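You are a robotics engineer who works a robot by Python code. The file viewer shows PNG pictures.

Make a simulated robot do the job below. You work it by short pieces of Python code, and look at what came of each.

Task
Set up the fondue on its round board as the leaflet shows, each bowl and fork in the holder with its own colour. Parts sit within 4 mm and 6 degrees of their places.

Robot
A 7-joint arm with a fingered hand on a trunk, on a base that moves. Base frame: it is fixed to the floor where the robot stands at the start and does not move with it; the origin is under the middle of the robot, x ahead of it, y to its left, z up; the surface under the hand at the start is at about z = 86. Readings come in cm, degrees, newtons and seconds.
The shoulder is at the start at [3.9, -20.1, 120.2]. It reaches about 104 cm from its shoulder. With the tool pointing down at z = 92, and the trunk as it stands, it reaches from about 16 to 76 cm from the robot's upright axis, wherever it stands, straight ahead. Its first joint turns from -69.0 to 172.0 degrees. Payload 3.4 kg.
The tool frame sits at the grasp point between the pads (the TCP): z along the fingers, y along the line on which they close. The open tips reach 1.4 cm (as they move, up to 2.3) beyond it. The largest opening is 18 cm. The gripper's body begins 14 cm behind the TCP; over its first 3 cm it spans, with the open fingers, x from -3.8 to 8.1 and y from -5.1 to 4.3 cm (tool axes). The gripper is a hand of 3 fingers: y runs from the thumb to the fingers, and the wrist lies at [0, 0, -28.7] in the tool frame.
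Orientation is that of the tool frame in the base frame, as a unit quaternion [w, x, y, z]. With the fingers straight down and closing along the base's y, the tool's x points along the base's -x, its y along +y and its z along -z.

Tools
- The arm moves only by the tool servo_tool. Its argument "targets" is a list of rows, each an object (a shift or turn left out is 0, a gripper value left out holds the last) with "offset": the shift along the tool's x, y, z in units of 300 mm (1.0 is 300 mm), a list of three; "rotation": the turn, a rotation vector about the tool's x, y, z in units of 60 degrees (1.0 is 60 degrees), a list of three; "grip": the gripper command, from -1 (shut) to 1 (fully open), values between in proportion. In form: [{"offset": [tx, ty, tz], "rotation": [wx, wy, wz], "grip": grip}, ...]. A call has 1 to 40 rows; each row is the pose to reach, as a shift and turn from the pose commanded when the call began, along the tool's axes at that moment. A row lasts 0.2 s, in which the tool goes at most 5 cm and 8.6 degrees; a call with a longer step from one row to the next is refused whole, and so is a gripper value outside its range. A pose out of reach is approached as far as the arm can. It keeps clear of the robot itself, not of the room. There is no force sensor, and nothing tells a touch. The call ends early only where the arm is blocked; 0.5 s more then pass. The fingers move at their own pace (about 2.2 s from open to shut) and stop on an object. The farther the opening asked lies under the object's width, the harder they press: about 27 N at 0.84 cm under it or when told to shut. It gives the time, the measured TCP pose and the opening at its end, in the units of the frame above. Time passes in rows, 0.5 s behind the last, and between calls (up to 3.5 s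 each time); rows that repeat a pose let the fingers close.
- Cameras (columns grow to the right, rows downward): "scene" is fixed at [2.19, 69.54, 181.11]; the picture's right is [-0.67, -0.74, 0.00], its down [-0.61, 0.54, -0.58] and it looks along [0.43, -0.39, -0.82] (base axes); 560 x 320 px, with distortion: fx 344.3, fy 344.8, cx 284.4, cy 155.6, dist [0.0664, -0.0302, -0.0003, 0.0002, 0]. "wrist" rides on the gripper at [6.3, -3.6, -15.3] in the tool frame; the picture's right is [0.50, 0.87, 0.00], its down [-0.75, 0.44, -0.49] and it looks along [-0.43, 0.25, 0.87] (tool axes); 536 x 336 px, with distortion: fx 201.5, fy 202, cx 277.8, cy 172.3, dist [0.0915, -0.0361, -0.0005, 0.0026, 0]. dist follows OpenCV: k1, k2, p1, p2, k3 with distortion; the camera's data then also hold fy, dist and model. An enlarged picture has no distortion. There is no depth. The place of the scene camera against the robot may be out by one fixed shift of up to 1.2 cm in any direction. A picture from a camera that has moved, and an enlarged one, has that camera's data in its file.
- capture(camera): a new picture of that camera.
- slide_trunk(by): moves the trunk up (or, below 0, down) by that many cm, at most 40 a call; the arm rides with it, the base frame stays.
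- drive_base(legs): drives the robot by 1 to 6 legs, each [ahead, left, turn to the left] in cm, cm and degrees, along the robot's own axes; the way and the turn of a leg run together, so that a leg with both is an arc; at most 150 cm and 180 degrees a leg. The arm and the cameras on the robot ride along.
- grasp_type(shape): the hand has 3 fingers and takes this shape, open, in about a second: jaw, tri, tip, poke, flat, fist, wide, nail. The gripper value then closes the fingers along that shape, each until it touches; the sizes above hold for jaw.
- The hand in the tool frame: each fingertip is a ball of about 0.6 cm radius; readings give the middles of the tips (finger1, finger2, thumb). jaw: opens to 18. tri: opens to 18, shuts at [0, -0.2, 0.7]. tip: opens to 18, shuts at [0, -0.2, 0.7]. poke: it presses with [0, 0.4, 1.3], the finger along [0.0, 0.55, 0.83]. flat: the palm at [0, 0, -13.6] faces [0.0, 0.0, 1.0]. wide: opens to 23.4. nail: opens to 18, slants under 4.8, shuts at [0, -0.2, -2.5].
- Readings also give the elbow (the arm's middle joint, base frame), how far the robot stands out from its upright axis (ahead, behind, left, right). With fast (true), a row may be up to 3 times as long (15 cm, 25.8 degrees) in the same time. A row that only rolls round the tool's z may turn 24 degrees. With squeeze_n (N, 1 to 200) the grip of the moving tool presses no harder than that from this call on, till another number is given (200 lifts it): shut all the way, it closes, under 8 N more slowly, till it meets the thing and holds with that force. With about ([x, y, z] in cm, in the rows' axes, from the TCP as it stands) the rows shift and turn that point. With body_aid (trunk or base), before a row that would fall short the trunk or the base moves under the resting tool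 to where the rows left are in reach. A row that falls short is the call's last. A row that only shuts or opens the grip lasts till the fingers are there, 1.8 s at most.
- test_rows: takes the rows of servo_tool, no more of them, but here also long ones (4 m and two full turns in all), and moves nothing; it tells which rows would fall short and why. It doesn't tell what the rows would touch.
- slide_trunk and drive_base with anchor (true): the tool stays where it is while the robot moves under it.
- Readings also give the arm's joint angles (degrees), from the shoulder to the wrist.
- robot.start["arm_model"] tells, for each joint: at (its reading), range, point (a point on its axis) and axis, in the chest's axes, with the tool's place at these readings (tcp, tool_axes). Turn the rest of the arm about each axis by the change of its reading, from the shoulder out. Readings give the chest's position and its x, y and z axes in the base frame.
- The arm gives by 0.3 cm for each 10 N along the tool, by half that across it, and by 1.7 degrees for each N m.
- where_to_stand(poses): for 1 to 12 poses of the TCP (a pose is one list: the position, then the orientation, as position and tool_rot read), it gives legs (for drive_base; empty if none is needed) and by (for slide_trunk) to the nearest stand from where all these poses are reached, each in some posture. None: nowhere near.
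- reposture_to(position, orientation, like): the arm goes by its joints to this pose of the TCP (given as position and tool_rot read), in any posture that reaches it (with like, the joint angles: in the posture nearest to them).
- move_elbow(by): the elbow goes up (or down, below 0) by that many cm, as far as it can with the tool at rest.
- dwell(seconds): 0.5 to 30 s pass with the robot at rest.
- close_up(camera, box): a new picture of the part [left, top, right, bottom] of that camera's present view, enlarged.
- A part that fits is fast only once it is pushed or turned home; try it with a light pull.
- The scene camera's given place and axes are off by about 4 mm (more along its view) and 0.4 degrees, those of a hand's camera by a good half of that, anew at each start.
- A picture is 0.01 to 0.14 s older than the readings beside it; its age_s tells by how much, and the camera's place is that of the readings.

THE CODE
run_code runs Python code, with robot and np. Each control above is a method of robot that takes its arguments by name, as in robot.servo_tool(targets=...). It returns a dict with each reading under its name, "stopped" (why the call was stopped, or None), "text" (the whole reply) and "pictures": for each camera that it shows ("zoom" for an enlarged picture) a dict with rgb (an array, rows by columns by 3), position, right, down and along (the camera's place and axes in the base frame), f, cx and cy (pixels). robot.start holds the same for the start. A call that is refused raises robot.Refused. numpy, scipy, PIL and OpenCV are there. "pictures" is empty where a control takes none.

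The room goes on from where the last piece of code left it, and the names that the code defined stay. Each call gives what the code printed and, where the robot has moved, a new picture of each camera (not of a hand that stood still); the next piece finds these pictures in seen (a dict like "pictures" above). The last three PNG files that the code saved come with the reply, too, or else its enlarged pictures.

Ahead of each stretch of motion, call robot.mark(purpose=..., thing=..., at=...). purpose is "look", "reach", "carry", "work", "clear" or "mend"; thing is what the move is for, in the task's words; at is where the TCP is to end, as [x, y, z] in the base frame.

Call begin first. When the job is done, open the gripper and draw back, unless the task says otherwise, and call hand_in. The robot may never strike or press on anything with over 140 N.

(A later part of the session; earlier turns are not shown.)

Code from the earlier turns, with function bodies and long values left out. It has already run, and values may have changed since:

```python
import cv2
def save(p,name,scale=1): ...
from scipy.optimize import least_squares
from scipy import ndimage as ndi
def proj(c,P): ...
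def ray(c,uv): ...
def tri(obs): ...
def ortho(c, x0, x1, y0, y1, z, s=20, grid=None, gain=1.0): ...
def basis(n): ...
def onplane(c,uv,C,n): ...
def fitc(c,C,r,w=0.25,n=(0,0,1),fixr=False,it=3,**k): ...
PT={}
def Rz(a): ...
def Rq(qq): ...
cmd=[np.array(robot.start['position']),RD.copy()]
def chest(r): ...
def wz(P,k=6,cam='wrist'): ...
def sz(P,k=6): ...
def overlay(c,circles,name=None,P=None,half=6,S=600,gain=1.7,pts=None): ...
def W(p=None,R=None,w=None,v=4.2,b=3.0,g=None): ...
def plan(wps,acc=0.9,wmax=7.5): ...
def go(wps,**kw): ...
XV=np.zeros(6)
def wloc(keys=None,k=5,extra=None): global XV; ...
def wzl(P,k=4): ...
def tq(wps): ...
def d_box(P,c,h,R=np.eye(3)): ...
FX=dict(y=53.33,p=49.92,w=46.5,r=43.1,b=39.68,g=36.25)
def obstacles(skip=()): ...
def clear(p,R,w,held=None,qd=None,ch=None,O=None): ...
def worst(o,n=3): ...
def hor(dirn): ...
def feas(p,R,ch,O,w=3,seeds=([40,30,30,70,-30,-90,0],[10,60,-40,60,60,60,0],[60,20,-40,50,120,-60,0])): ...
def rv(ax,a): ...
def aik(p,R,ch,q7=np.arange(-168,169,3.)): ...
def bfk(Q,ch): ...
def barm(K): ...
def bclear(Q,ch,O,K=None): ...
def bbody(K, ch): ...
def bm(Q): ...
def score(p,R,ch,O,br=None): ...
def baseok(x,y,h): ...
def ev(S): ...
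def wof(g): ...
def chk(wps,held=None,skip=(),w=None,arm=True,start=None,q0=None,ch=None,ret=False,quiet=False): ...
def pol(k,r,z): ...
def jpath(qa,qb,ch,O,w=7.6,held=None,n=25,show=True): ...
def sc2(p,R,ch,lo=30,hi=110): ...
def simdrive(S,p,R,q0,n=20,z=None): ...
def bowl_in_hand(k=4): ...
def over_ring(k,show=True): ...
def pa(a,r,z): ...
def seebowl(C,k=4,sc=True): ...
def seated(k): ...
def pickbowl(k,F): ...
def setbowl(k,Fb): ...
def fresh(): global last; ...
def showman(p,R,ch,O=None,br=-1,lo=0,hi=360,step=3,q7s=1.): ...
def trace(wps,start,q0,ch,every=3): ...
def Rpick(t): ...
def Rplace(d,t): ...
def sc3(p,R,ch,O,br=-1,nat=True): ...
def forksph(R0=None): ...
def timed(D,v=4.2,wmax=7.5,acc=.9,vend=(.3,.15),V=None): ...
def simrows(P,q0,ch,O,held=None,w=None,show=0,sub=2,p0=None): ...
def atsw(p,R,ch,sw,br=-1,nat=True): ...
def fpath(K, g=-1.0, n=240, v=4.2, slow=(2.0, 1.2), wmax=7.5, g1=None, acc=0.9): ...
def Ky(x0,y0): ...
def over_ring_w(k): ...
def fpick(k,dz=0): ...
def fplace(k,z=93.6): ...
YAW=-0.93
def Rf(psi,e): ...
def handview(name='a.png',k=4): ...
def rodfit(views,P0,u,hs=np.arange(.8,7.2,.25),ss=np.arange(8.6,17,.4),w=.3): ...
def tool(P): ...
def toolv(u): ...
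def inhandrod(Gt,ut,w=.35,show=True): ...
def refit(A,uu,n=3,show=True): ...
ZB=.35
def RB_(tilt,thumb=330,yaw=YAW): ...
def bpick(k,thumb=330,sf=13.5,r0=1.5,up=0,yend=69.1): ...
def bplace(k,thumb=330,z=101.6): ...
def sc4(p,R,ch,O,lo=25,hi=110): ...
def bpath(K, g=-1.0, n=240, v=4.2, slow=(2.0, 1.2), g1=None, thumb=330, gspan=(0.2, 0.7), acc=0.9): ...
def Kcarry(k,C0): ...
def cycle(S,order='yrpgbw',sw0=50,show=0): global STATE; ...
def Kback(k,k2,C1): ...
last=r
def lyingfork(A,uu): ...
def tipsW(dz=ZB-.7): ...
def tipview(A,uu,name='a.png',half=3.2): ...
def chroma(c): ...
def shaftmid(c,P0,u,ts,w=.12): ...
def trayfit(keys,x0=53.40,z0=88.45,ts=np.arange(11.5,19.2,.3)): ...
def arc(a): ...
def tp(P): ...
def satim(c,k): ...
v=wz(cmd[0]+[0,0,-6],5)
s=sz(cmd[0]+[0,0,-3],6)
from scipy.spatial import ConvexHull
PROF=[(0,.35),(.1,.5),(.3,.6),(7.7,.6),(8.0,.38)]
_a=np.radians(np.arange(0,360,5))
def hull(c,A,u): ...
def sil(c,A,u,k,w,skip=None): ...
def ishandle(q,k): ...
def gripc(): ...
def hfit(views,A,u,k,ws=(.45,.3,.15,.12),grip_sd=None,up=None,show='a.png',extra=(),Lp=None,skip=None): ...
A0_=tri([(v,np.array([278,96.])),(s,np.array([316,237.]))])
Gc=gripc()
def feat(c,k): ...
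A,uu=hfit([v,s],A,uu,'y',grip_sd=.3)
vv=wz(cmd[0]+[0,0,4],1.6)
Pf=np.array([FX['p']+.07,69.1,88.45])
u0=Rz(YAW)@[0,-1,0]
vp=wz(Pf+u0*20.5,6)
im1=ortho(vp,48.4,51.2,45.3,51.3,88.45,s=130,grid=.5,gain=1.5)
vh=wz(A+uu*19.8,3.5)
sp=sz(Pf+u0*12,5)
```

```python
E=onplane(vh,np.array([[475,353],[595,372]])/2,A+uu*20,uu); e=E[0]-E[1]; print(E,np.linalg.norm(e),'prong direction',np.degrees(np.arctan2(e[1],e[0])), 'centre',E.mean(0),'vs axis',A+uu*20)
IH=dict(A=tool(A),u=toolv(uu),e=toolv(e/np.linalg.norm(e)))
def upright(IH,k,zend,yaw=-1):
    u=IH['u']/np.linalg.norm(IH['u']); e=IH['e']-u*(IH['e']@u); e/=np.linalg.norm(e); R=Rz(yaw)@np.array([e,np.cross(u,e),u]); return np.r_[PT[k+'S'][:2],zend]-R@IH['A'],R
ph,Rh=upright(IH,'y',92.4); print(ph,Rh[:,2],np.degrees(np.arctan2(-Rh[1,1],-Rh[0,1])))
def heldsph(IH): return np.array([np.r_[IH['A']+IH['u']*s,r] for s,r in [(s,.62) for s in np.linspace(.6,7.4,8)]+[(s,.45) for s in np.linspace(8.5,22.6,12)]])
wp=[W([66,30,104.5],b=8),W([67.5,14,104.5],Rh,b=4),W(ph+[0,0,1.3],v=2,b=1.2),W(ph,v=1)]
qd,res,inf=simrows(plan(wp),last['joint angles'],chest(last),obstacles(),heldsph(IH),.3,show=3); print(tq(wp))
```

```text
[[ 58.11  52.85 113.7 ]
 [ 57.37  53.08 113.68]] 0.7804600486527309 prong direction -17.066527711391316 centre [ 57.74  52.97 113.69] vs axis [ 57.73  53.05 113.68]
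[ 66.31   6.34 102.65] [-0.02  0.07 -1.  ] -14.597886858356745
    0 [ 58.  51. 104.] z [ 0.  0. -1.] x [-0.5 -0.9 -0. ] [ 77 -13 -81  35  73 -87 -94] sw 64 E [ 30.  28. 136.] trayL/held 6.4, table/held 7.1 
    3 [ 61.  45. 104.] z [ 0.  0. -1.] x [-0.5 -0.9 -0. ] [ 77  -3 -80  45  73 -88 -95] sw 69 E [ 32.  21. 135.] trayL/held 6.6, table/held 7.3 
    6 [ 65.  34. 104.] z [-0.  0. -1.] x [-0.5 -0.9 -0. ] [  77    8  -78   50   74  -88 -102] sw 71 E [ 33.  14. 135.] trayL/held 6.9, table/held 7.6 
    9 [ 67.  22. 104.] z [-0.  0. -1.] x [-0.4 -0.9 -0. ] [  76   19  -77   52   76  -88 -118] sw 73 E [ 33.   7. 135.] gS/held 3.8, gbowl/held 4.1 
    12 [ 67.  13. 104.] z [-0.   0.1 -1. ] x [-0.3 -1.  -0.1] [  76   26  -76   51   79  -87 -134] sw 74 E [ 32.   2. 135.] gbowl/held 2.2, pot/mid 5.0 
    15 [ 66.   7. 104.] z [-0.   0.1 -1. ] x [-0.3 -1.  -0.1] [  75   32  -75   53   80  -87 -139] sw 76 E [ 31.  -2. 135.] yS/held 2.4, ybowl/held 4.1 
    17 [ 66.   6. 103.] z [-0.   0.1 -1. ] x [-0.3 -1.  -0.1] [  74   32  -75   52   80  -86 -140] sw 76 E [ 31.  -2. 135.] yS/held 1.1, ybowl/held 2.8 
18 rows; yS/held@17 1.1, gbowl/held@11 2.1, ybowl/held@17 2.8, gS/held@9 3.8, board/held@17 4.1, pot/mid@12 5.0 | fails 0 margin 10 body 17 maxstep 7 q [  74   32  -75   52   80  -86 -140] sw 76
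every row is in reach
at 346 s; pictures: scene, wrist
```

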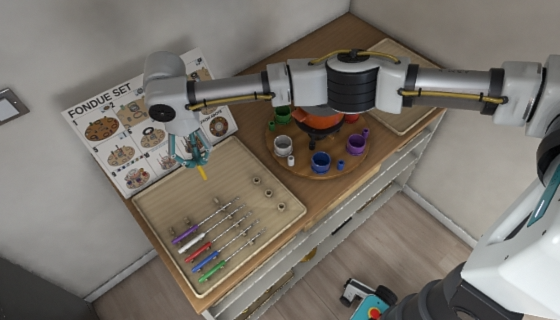

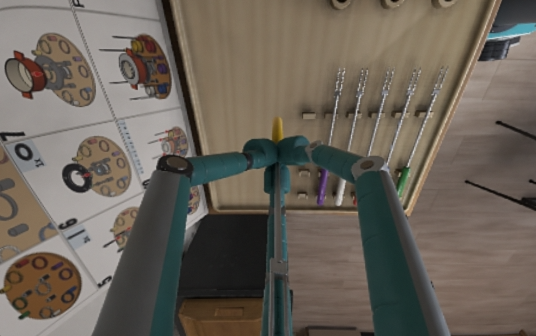

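```python
go(wp)
print([round(float(np.hypot(t[0],t[1])),2) for t in last['fingertips']])
wloc()
def pred(IH):
    p=np.array(last['position']); R=Rq(last['tool_rot']); return p+R@IH['A'],R@IH['u']
A,uu=pred(IH); k='y'; S_=PT[k+'S']
v=wzl(A+[0,0,.5],6); s=sz(A+[0,0,3],6); vh=wzl(A+uu*19.8,3.5)
def big(c,g=1.6,k=1.6): return cv2.resize(np.clip(c['rgb']*float(g),0,255).astype(np.uint8),(int(536*k),int(332*k)),interpolation=cv2.INTER_CUBIC)
save(np.vstack([np.hstack([big(v,2),big(s)]),np.hstack([big(vh,2),big(v)*0])]),'a.png')
```

```text
t 349.8 stop None p [ 66.21   6.19 102.61] open 0.32 q [  74   34  -75   56   80  -87 -138] elbow [ 30.  -3. 135.] base [-8.92, 31.46, 7.0]
   err [-0.1  -0.15 -0.04] rot err [-0.11  0.25 -0.21] swivel 77 trunk 0.5
[0.58, 0.98, 0.49]
wloc ['rS'] shift(base) [-0.03 -0.07  0.02] turn [-0.02 -0.02 -0.  ] res 0.001
at 350 s; pictures: scene, wrist, a.png
```

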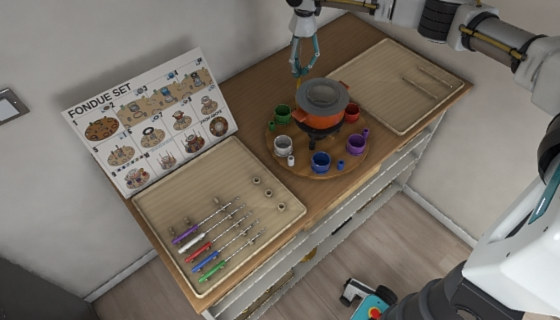

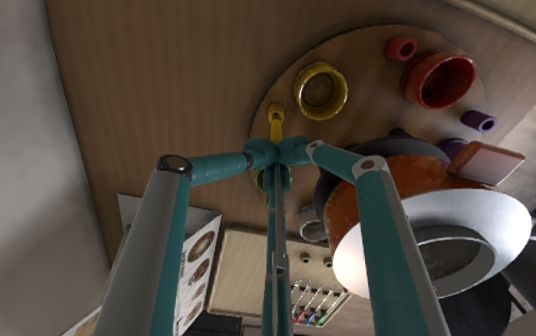

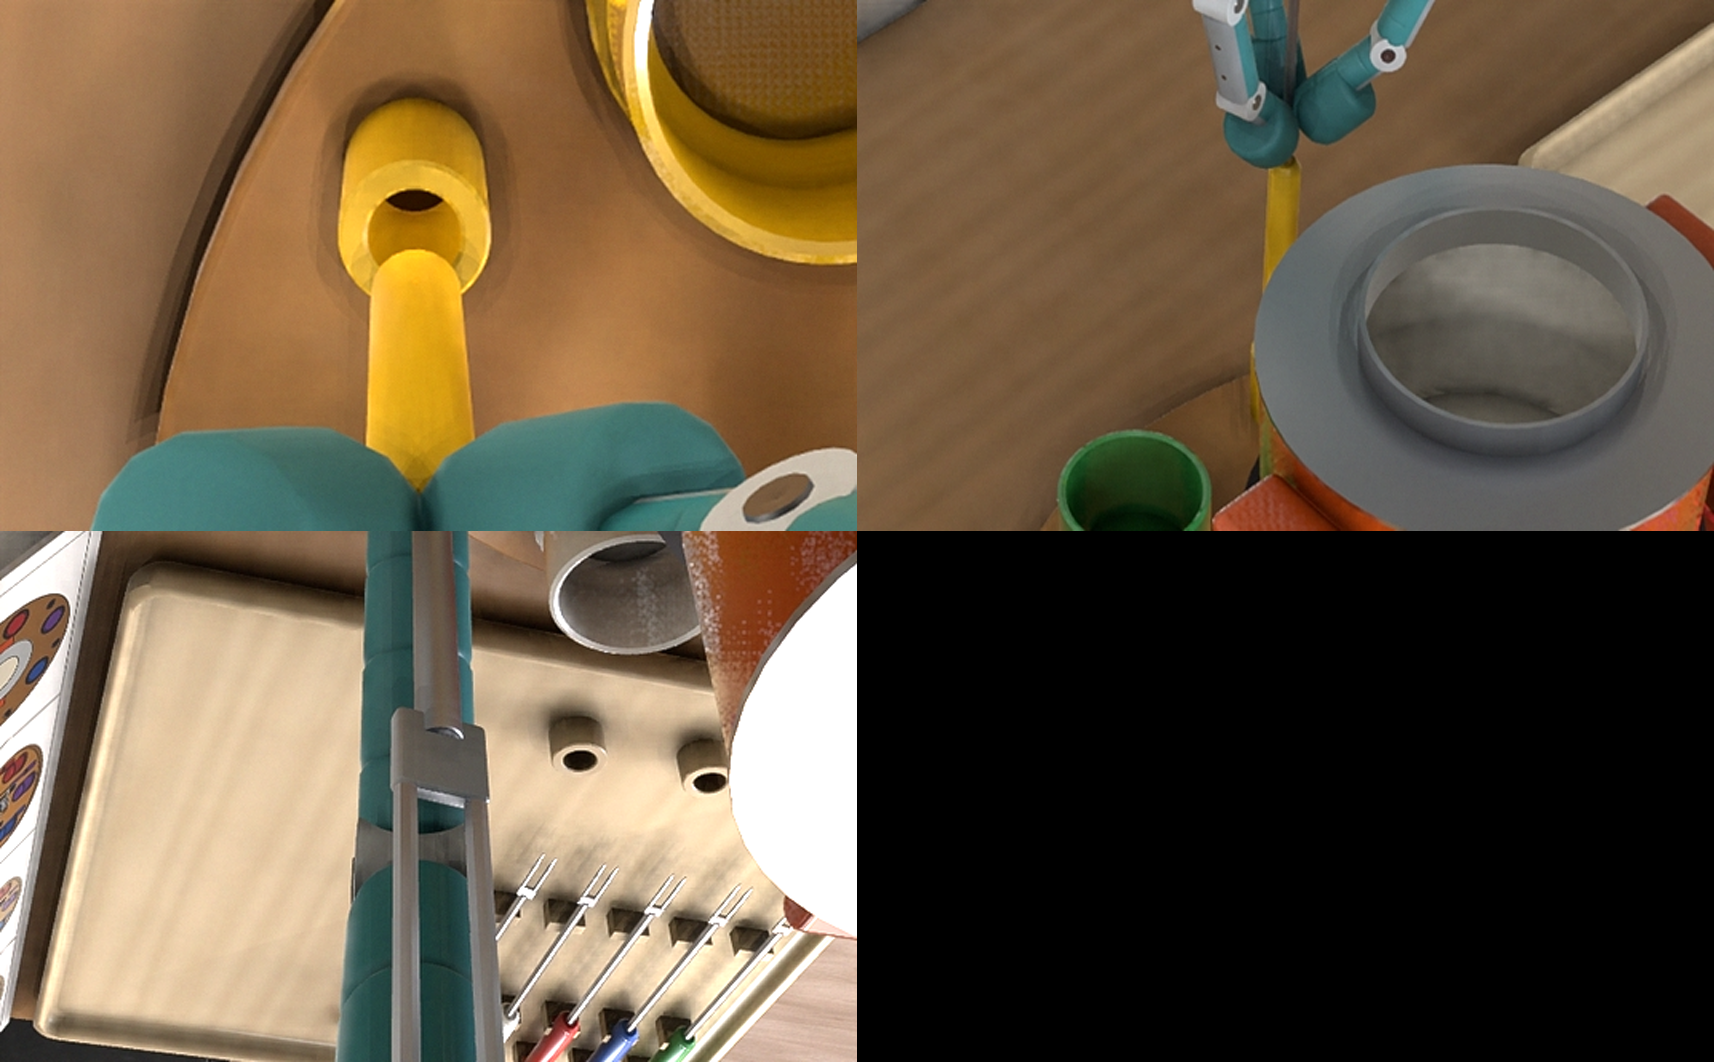

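```python
def sockfit(v,k):
    F=fitc(v,PT[k+'S']-[0,0,.06],1.05,.22,fixr=True,sign=0); F2=fitc(v,F['C']+[0,0,.06],.66,.12,fixr=True,sign=0)
    print('socket outer',F['C']-PT[k+'S'],F['n'],'%.3f'%F['rms'],' inner',F2['C']-PT[k+'S'],F2['n'],'%.3f'%F2['rms']); return F,F2
F,F2=sockfit(v,k)
A2,u2=hfit([v,s],A,uu,k,ws=(.2,.15,.12),grip_sd=.3,Lp=(9.92,.1),up=(uu,.012),extra=[(F2['C'],.65),(F['C'],1.05)])
print('pred',A,'fit',A2,'offset to socket',A2-F['C'],A2-F2['C'])
save(overlay(v,[(F2['C'],.65),(F['C'],1.05),(A2+u2*.3,.6,u2),(A2+u2*.1,.5,u2),(np.r_[A2[:2],91.3],.6)],P=A2,half=2,S=800,gain=1.8),'b.png')
```

```text
socket outer [-0.04 -0.   -0.06] 71 0.021  inner [-0.06 -0.01  0.  ] 86 0.026
end [65.87  6.71 92.4 ] tilt deg [-0.21 -1.06] pts [53, 74] med 0.014 grip at 9.89 off [ 0.23 -0.07 -0.  ]
pred [65.86  6.27 92.36] fit [65.87  6.71 92.4 ] offset to socket [-0.09  0.26  1.17] [-0.08  0.27  1.11]
at 350 s; pictures: a.png, b.png
```

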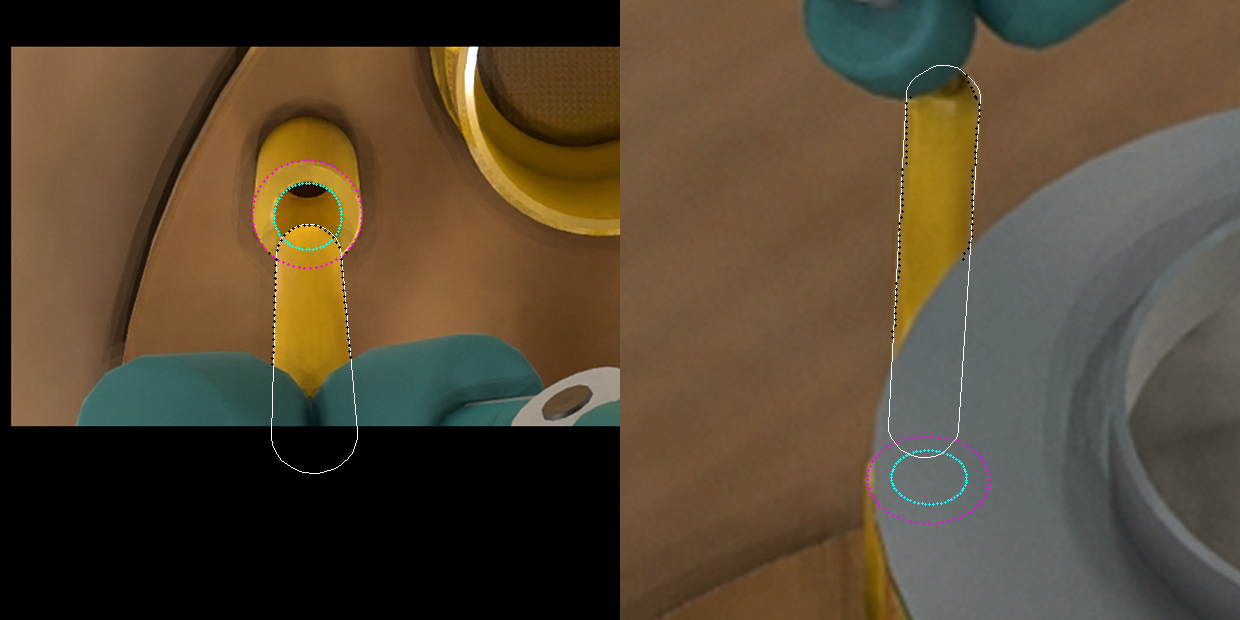

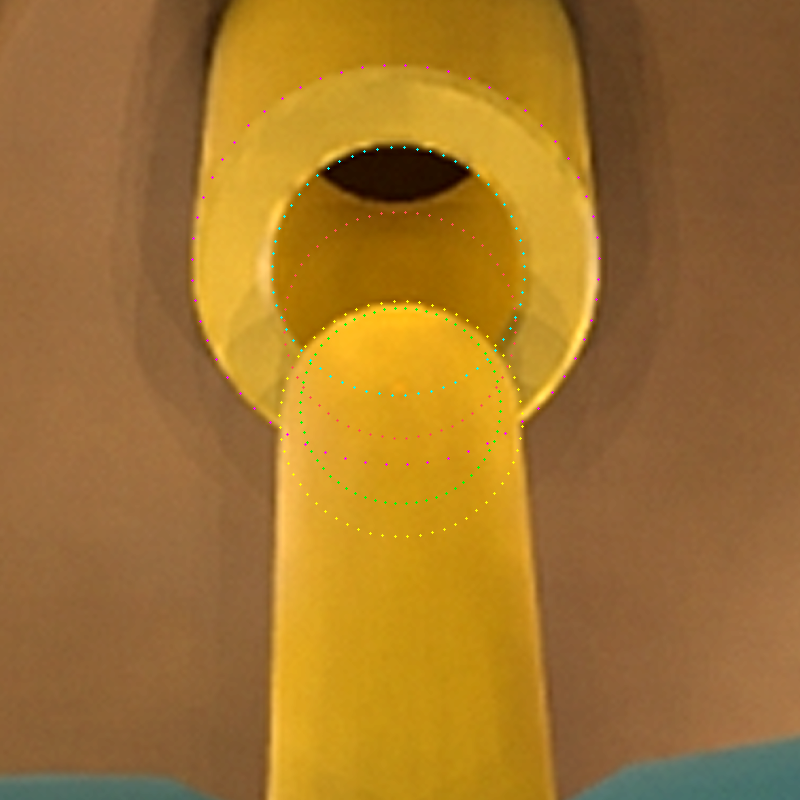

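```python
IH['A']=tool(A2-np.array(XV[:3]@v['R0'])); IH['u']=toolv(u2)
c0=cmd[0].copy(); go([W(c0+[.08,-.25,-.6],v=.6,b=.25),W(c0+[.08,-.25,-2.3],v=.6)])
print([round(float(np.hypot(t[0],t[1])),2) for t in last['fingertips']])
wloc(); A,uu=pred(IH); v=wzl(PT[k+'S']+[0,0,.5],6); s=sz(A+[0,0,5],6); vh=wzl(A+uu*19.8,3.5); print('pred end',A)
save(np.vstack([np.hstack([big(v,2),big(s)]),np.hstack([big(vh,2),big(v)*0])]),'a.png')
```

```text
t 351.4 stop None p [ 66.22   6.03 100.51] open 0.35 q [  73   32  -75   53   79  -85 -140] elbow [ 30.  -2. 133.] base [-8.92, 31.45, 7.0]
   err [-0.17 -0.06  0.16] rot err [ 0.27 -0.05  0.18] swivel 76 trunk 0.5
[0.54, 0.92, 0.61]
wloc ['rS'] shift(base) [-0.04 -0.05  0.03] turn [-0.01 -0.02 -0.  ] res 0.001
pred end [65.96  6.68 90.28]
at 351 s; pictures: scene, wrist, a.png
```

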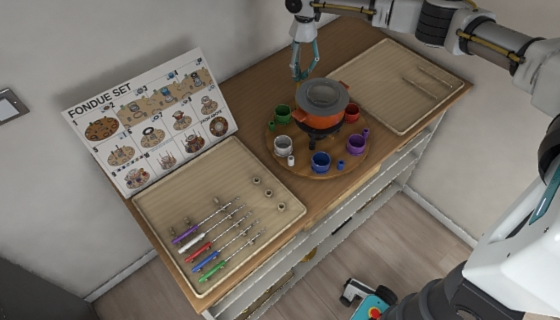

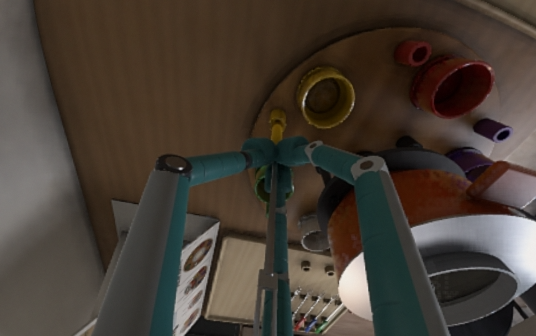

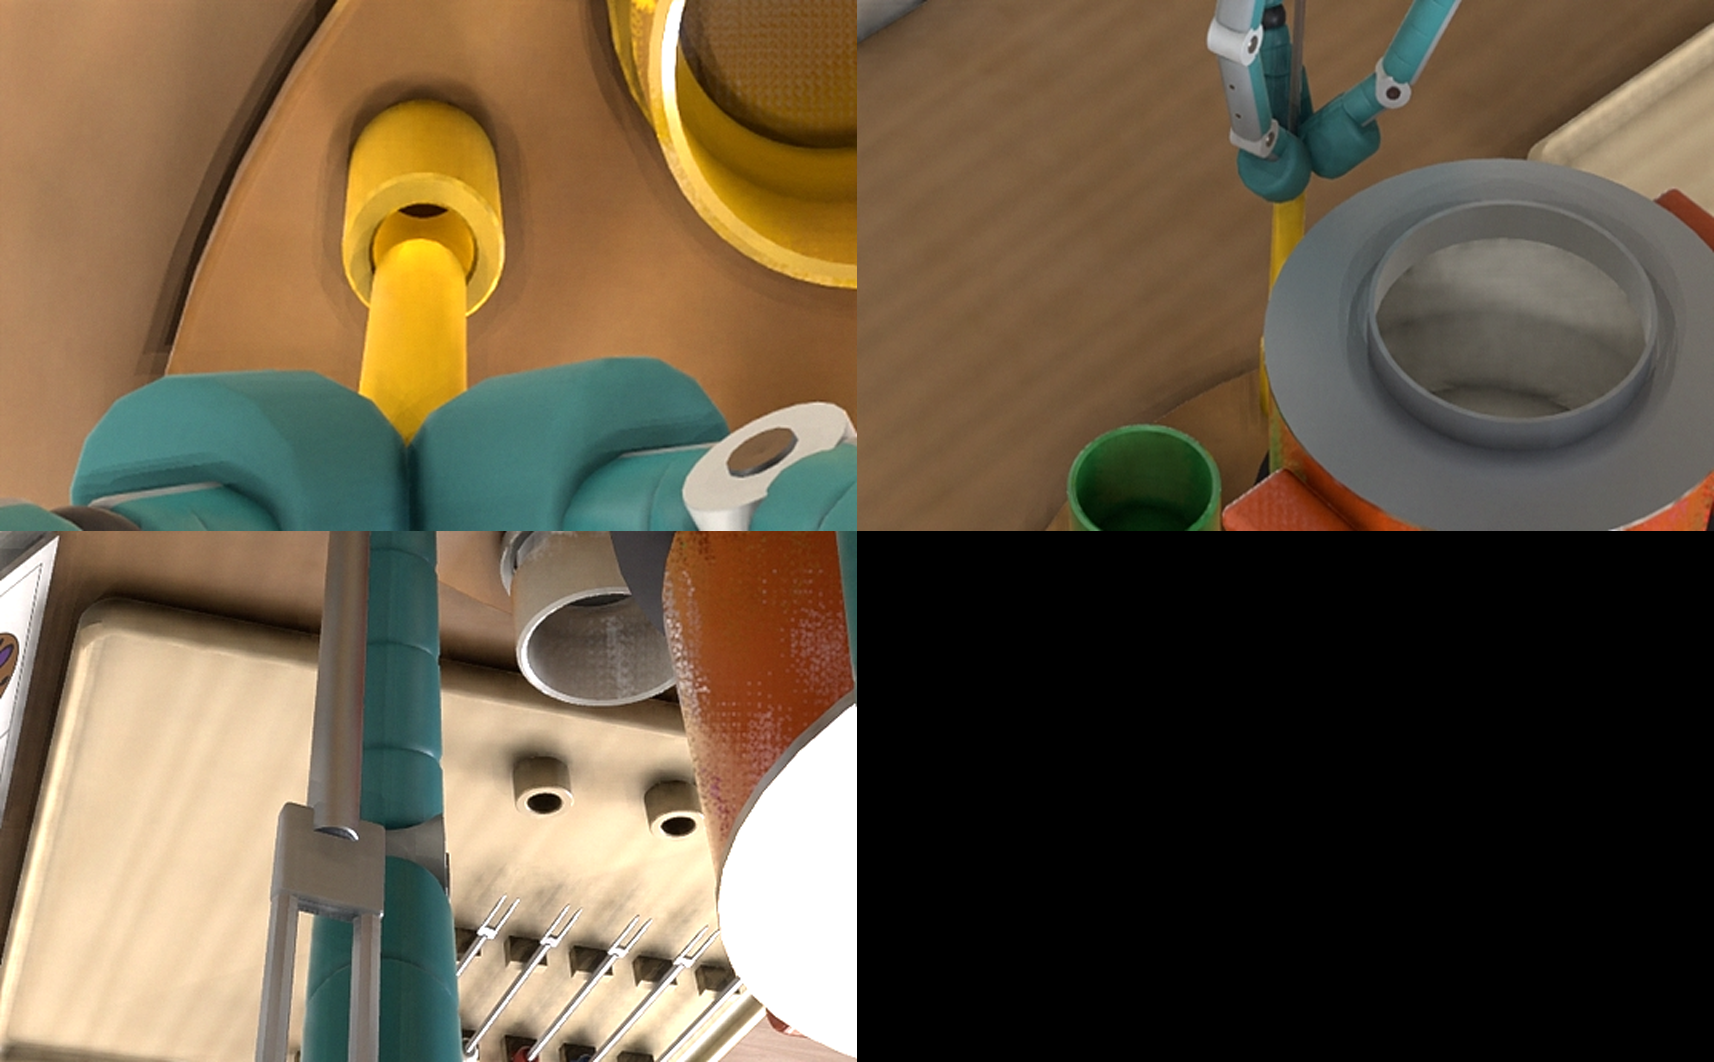

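```python
F,F2=sockfit(v,k)
Ag=np.r_[F['C'][:2]+[0,.35],91.25]; ug=gripc()-Ag
A2,u2=hfit([v,s],Ag,ug,k,ws=(.25,.15,.12),grip_sd=.3,extra=[(F2['C'],.65),(F['C'],1.05)])
print('offset to socket',A2-F2['C'], 'grip centre',gripc(),last['fingertips'])
save(overlay(v,[(F2['C'],.65),(F['C'],1.05),(A2+u2*.3,.6,u2),(A2+u2*.1,.5,u2)],P=A2,half=2,S=800,gain=1.8),'b.png')
hp=(np.array([[272,897-531],[383,913-531]])/1.6); d=ray(vh,hp.mean(0)); 
tt=np.linspace(4,14,1000); X=vh['position']+tt[:,None]*d; j=np.abs(np.linalg.norm(X-A2,axis=1)-20).argmin(); print('head',X[j],'tilt',np.degrees((X[j]-A2)[:2]/20),'width',np.linalg.norm(np.diff(onplane(vh,hp,X[j],u2),axis=0)))
```

```text
socket outer [ 0.01  0.03 -0.06] 72 0.026  inner [-0.01  0.01  0.  ] 65 0.033
end [66.01  6.66 91.69] tilt deg [ 1.78 -2.5 ] pts [41, 44] med 0.012 grip at 8.50 off [-0.06 -0.01  0.  ]
offset to socket [0.02 0.2  0.4 ] grip centre [ 66.21   6.28 100.18] [[0.44, 0.32, 0.61], [-0.8, 0.46, 0.72], [0.03, -0.61, 0.78]]
head [ 66.82   5.   111.61] tilt [ 2.31 -4.75] width 0.7231672315780903
at 351 s; pictures: a.png, b.png
```

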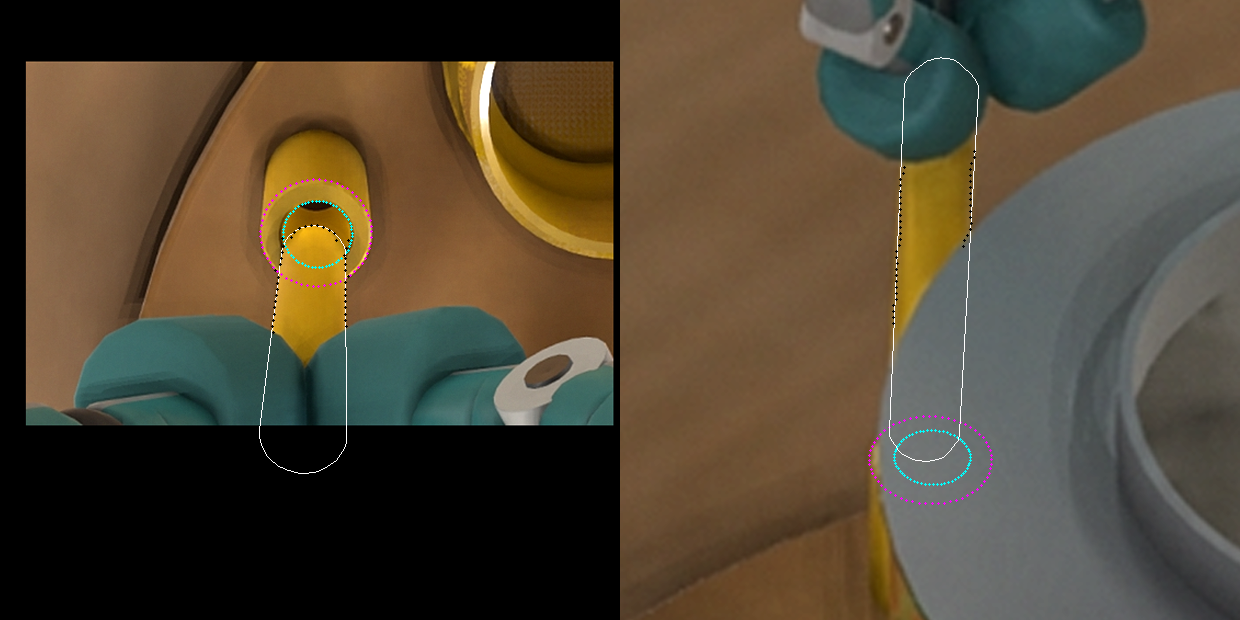

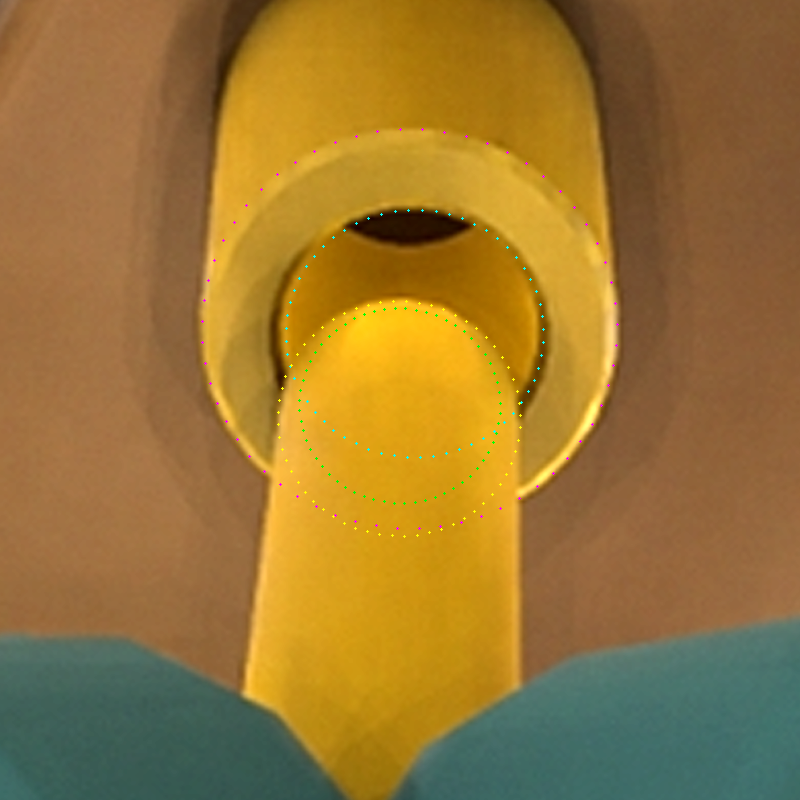

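```python
robot.mark(purpose='mend',thing='yellow fork',at=[float(v_) for v_ in cmd[0]+[0,-.2,-3.1]])
go([W(cmd[0]+[0,-.15,.65],v=.6)])
def endfit(k,Lg,show=True,u0=None,sc=True,ws=(.35,.2,.12,.1),Lsd=.05):
    wloc(); Gc=gripc()+np.array(XV[:3]@robot.capture(camera='wrist')['pictures']['wrist'].get('R0',np.zeros((3,3))) ) if False else gripc()
    u=np.array([0,0,1.]) if u0 is None else u0; A=Gc-u*Lg
    v=wzl((A+PT[k+'S'])/2,6); s=sz(A+[0,0,4],6); F,F2=sockfit(v,k); Sc=np.r_[(F['C'][:2]*2+F2['C'][:2])/3,PT[k+'S'][2]]
    A,u=hfit([v,s] if sc else [v],A,u,k,ws=ws,grip_sd=.2,Lp=(Lg,Lsd),extra=[(F2['C'],.65),(F['C'],1.05)],show='a.png' if show else None)
    print('offset to socket',A-Sc,'radii',[round(float(np.hypot(t[0],t[1])),2) for t in last['fingertips']])
    if show: save(overlay(v,[(Sc,.65),(Sc-[0,0,.06],1.05),(A+u*.3,.6,u),(A,.38,u),(np.r_[A[:2],91.3],.6)],P=(A+Sc)/2,half=2,S=800,gain=1.8),'b.png')
    return A,u,Sc
PROF=[(0,.38),(.28,.6),(7.7,.6),(8.0,.38)]
A,u,Sc=endfit('y',8.9)
```

```text
t 352.9 stop None p [ 66.54   6.1  101.02] open 0.46 q [  73   32  -75   53   79  -85 -140] elbow [ 30.  -2. 134.] base [-8.92, 31.46, 7.0]
   err [0.15 0.16 0.02] rot err [0.2  0.03 0.35] swivel 76 trunk 0.5
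wloc ['rS'] shift(base) [ 0.02  0.05 -0.01] turn [ 0.01  0.01 -0.  ] res 0.001
socket outer [ 0.   -0.01 -0.06] 70 0.019  inner [-0.03 -0.03  0.  ] 70 0.020
end [66.19  6.35 91.8 ] tilt deg [ 1.49 -0.17] pts [48, 56] med 0.008 grip at 8.90 off [ 0.14  0.13 -0.  ]
offset to socket [ 0.2  -0.08  0.51] radii [0.4, 0.98, 0.58]
at 353 s; pictures: scene, wrist, a.png, b.png
```

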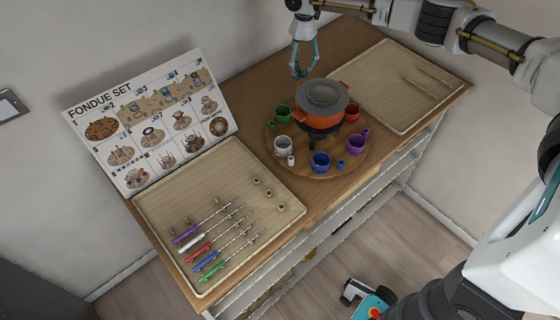

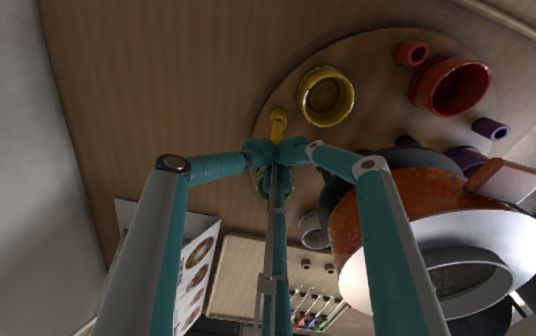

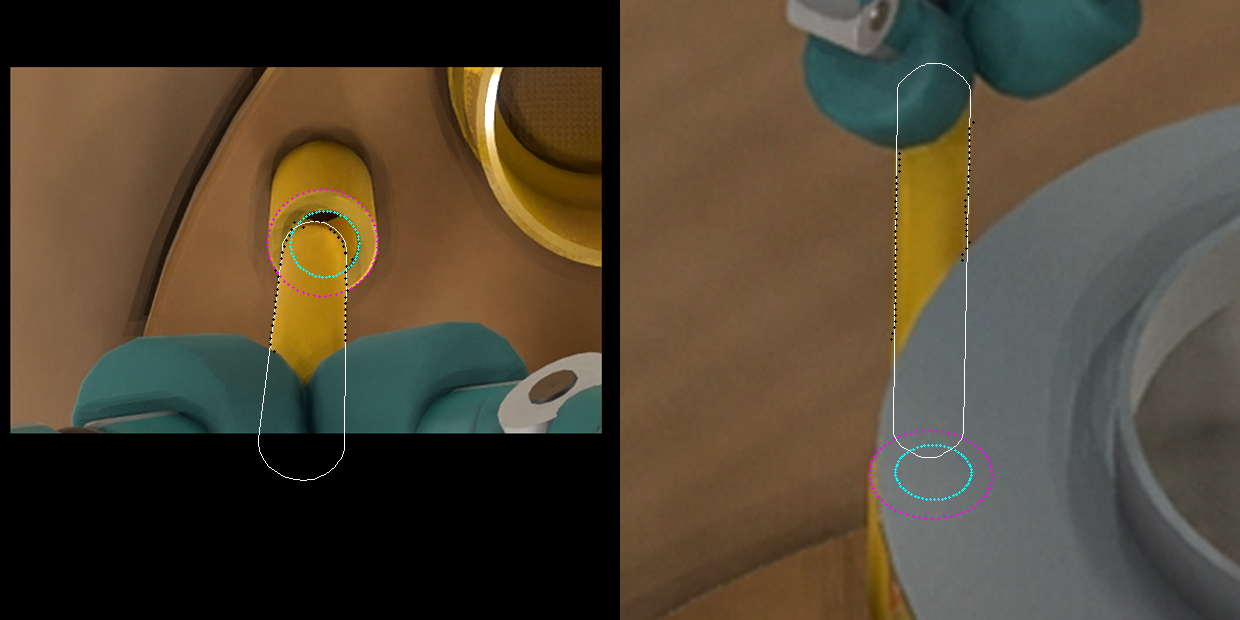

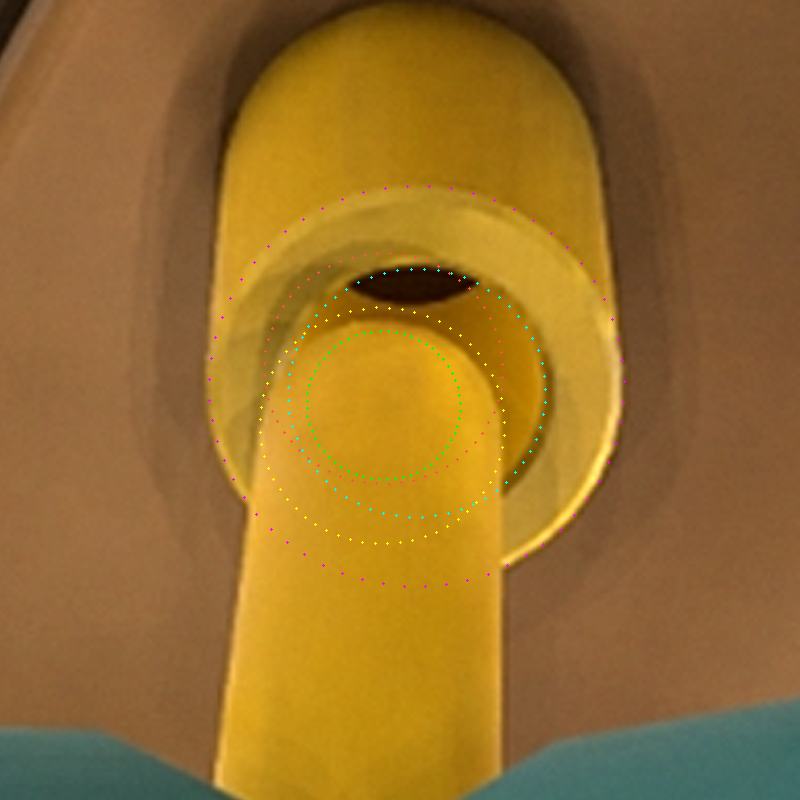

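```python
go([W(cmd[0]+[-.14,.02,-.36],v=.5)])
A,u,Sc=endfit('y',8.9)
```

```text
t 353.7 stop None p [ 66.36   6.14 100.72] open 0.46 q [  73   33  -75   53   79  -85 -140] elbow [ 31.  -2. 134.] base [-8.92, 31.46, 7.0]
   err [0.11 0.18 0.08] rot err [0.2  0.03 0.35] swivel 76 trunk 0.5
wloc ['rS'] shift(base) [-0.05 -0.03  0.03] turn [-0.   -0.02 -0.01] res 0.001
socket outer [ 0.01  0.07 -0.06] 74 0.027  inner [-0.02  0.03  0.  ] 74 0.027
end [66.08  6.24 91.49] tilt deg [1.36 2.15] pts [48, 46] med 0.015 grip at 8.91 off [ 0.09 -0.08  0.  ]
offset to socket [ 0.07 -0.26  0.2 ] radii [0.4, 0.98, 0.58]
at 354 s; pictures: scene, wrist, a.png, b.png
```

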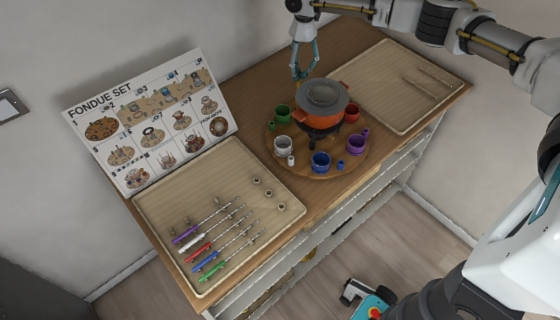

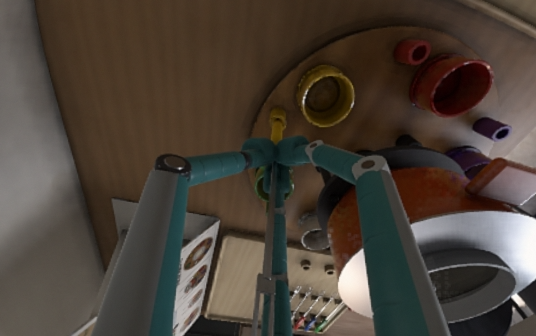

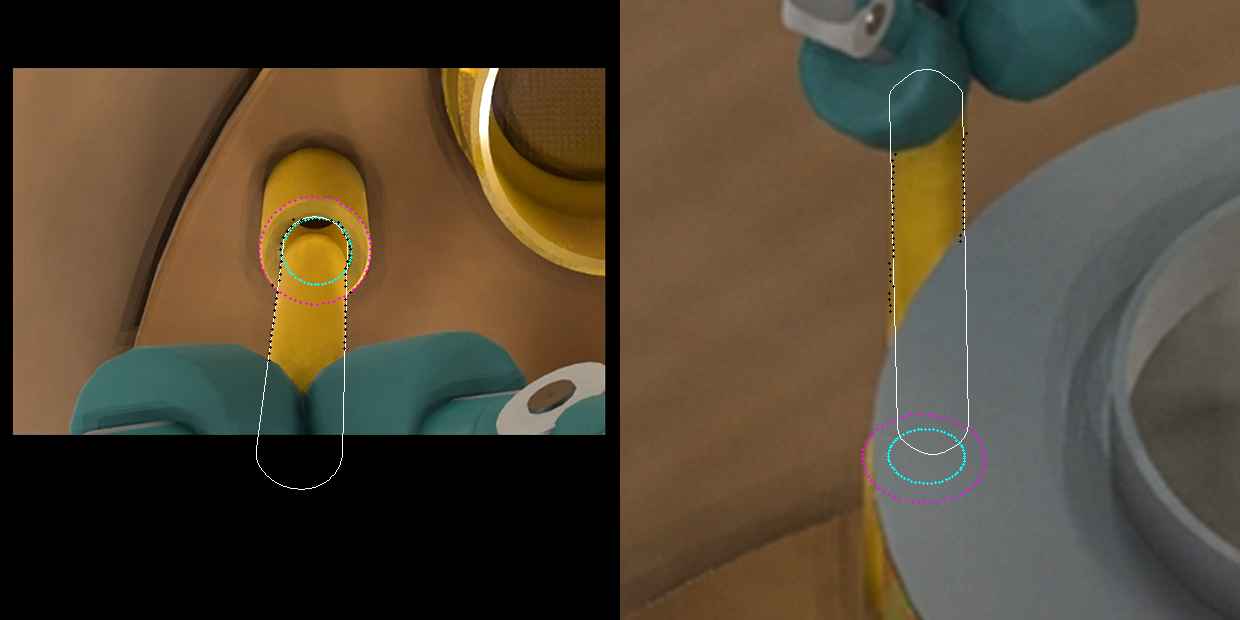

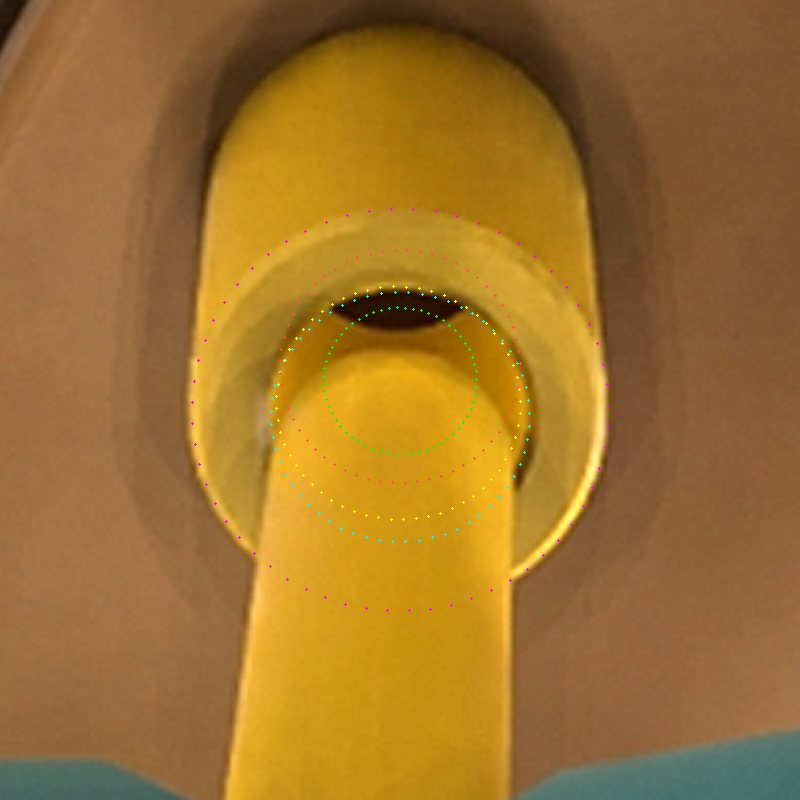

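```python
vh0=wz(A+u*19.8,3.5); hp0=None
robot.mark(purpose='carry',thing='yellow fork',at=[float(v_) for v_ in cmd[0]+[0,0,-3.3]])
c0=cmd[0].copy(); go([W(c0+[-.02,-.08,-.15],v=.4,b=.05),W(c0+[-.02,-.08,-1.1],v=.5)])
def look2(k):
    v=wz(PT[k+'S']+[0,0,.5],6); w_=robot.capture(camera='wrist')['pictures']['wrist']['rgb'][200:336,208:344]
    save(np.hstack([big(v,2),cv2.resize(np.clip(w_*1.6,0,255).astype(np.uint8),(531,531),interpolation=cv2.INTER_CUBIC)]),'a.png')
look2('y')
```

```text
t 354.7 stop None p [66.43  6.15 99.68] open 0.35 q [  72   32  -76   52   80  -83 -140] elbow [ 31.  -2. 134.] base [-8.92, 31.46, 7.0]
   err [0.2  0.27 0.14] rot err [0.2  0.03 0.35] swivel 77 trunk 0.5
at 355 s; pictures: scene, wrist, a.png
```

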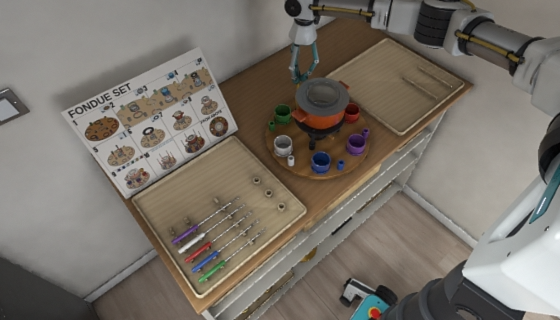

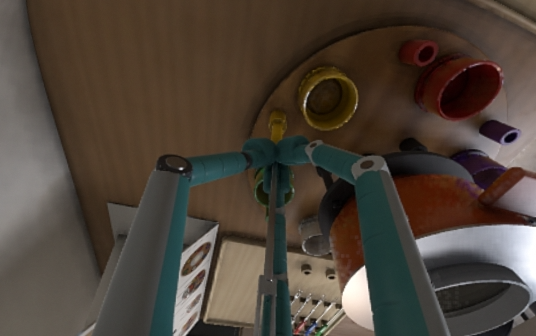

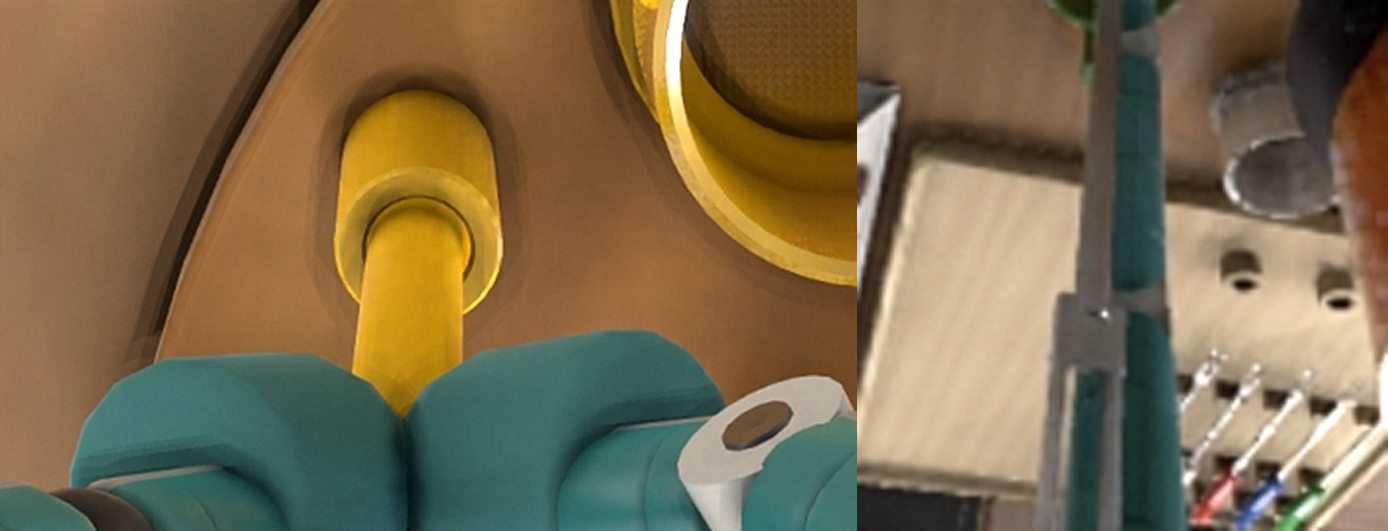

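```python
def headpx():
    c=robot.capture(camera='wrist')['pictures']['wrist']; return c['rgb'][200:336,208:344].copy()
h0=headpx(); c0=cmd[0].copy()
go([W(c0+[-.2,0,-.8],v=.7,b=.3),W(c0+[-.22,0,-2.45],v=.7)])
h1=headpx(); v=wz(PT[k+'S']+[0,0,.5],6)
save(np.hstack([big(v,2)]+[cv2.resize(np.clip(h*1.6,0,255).astype(np.uint8),(531,531),interpolation=cv2.INTER_CUBIC) for h in(h0,h1)]),'a.png'); print(gripc())
```

```text
t 355.7 stop None p [66.2   5.88 97.32] open 0.35 q [  71   31  -76   50   79  -81 -141] elbow [ 30.  -2. 132.] base [-8.92, 31.46, 7.0]
   err [ 0.19 -0.    0.23] rot err [ 0.27 -0.06  0.51] swivel 77 trunk 0.5
[66.14  6.2  96.99]
at 356 s; pictures: scene, wrist, a.png
```

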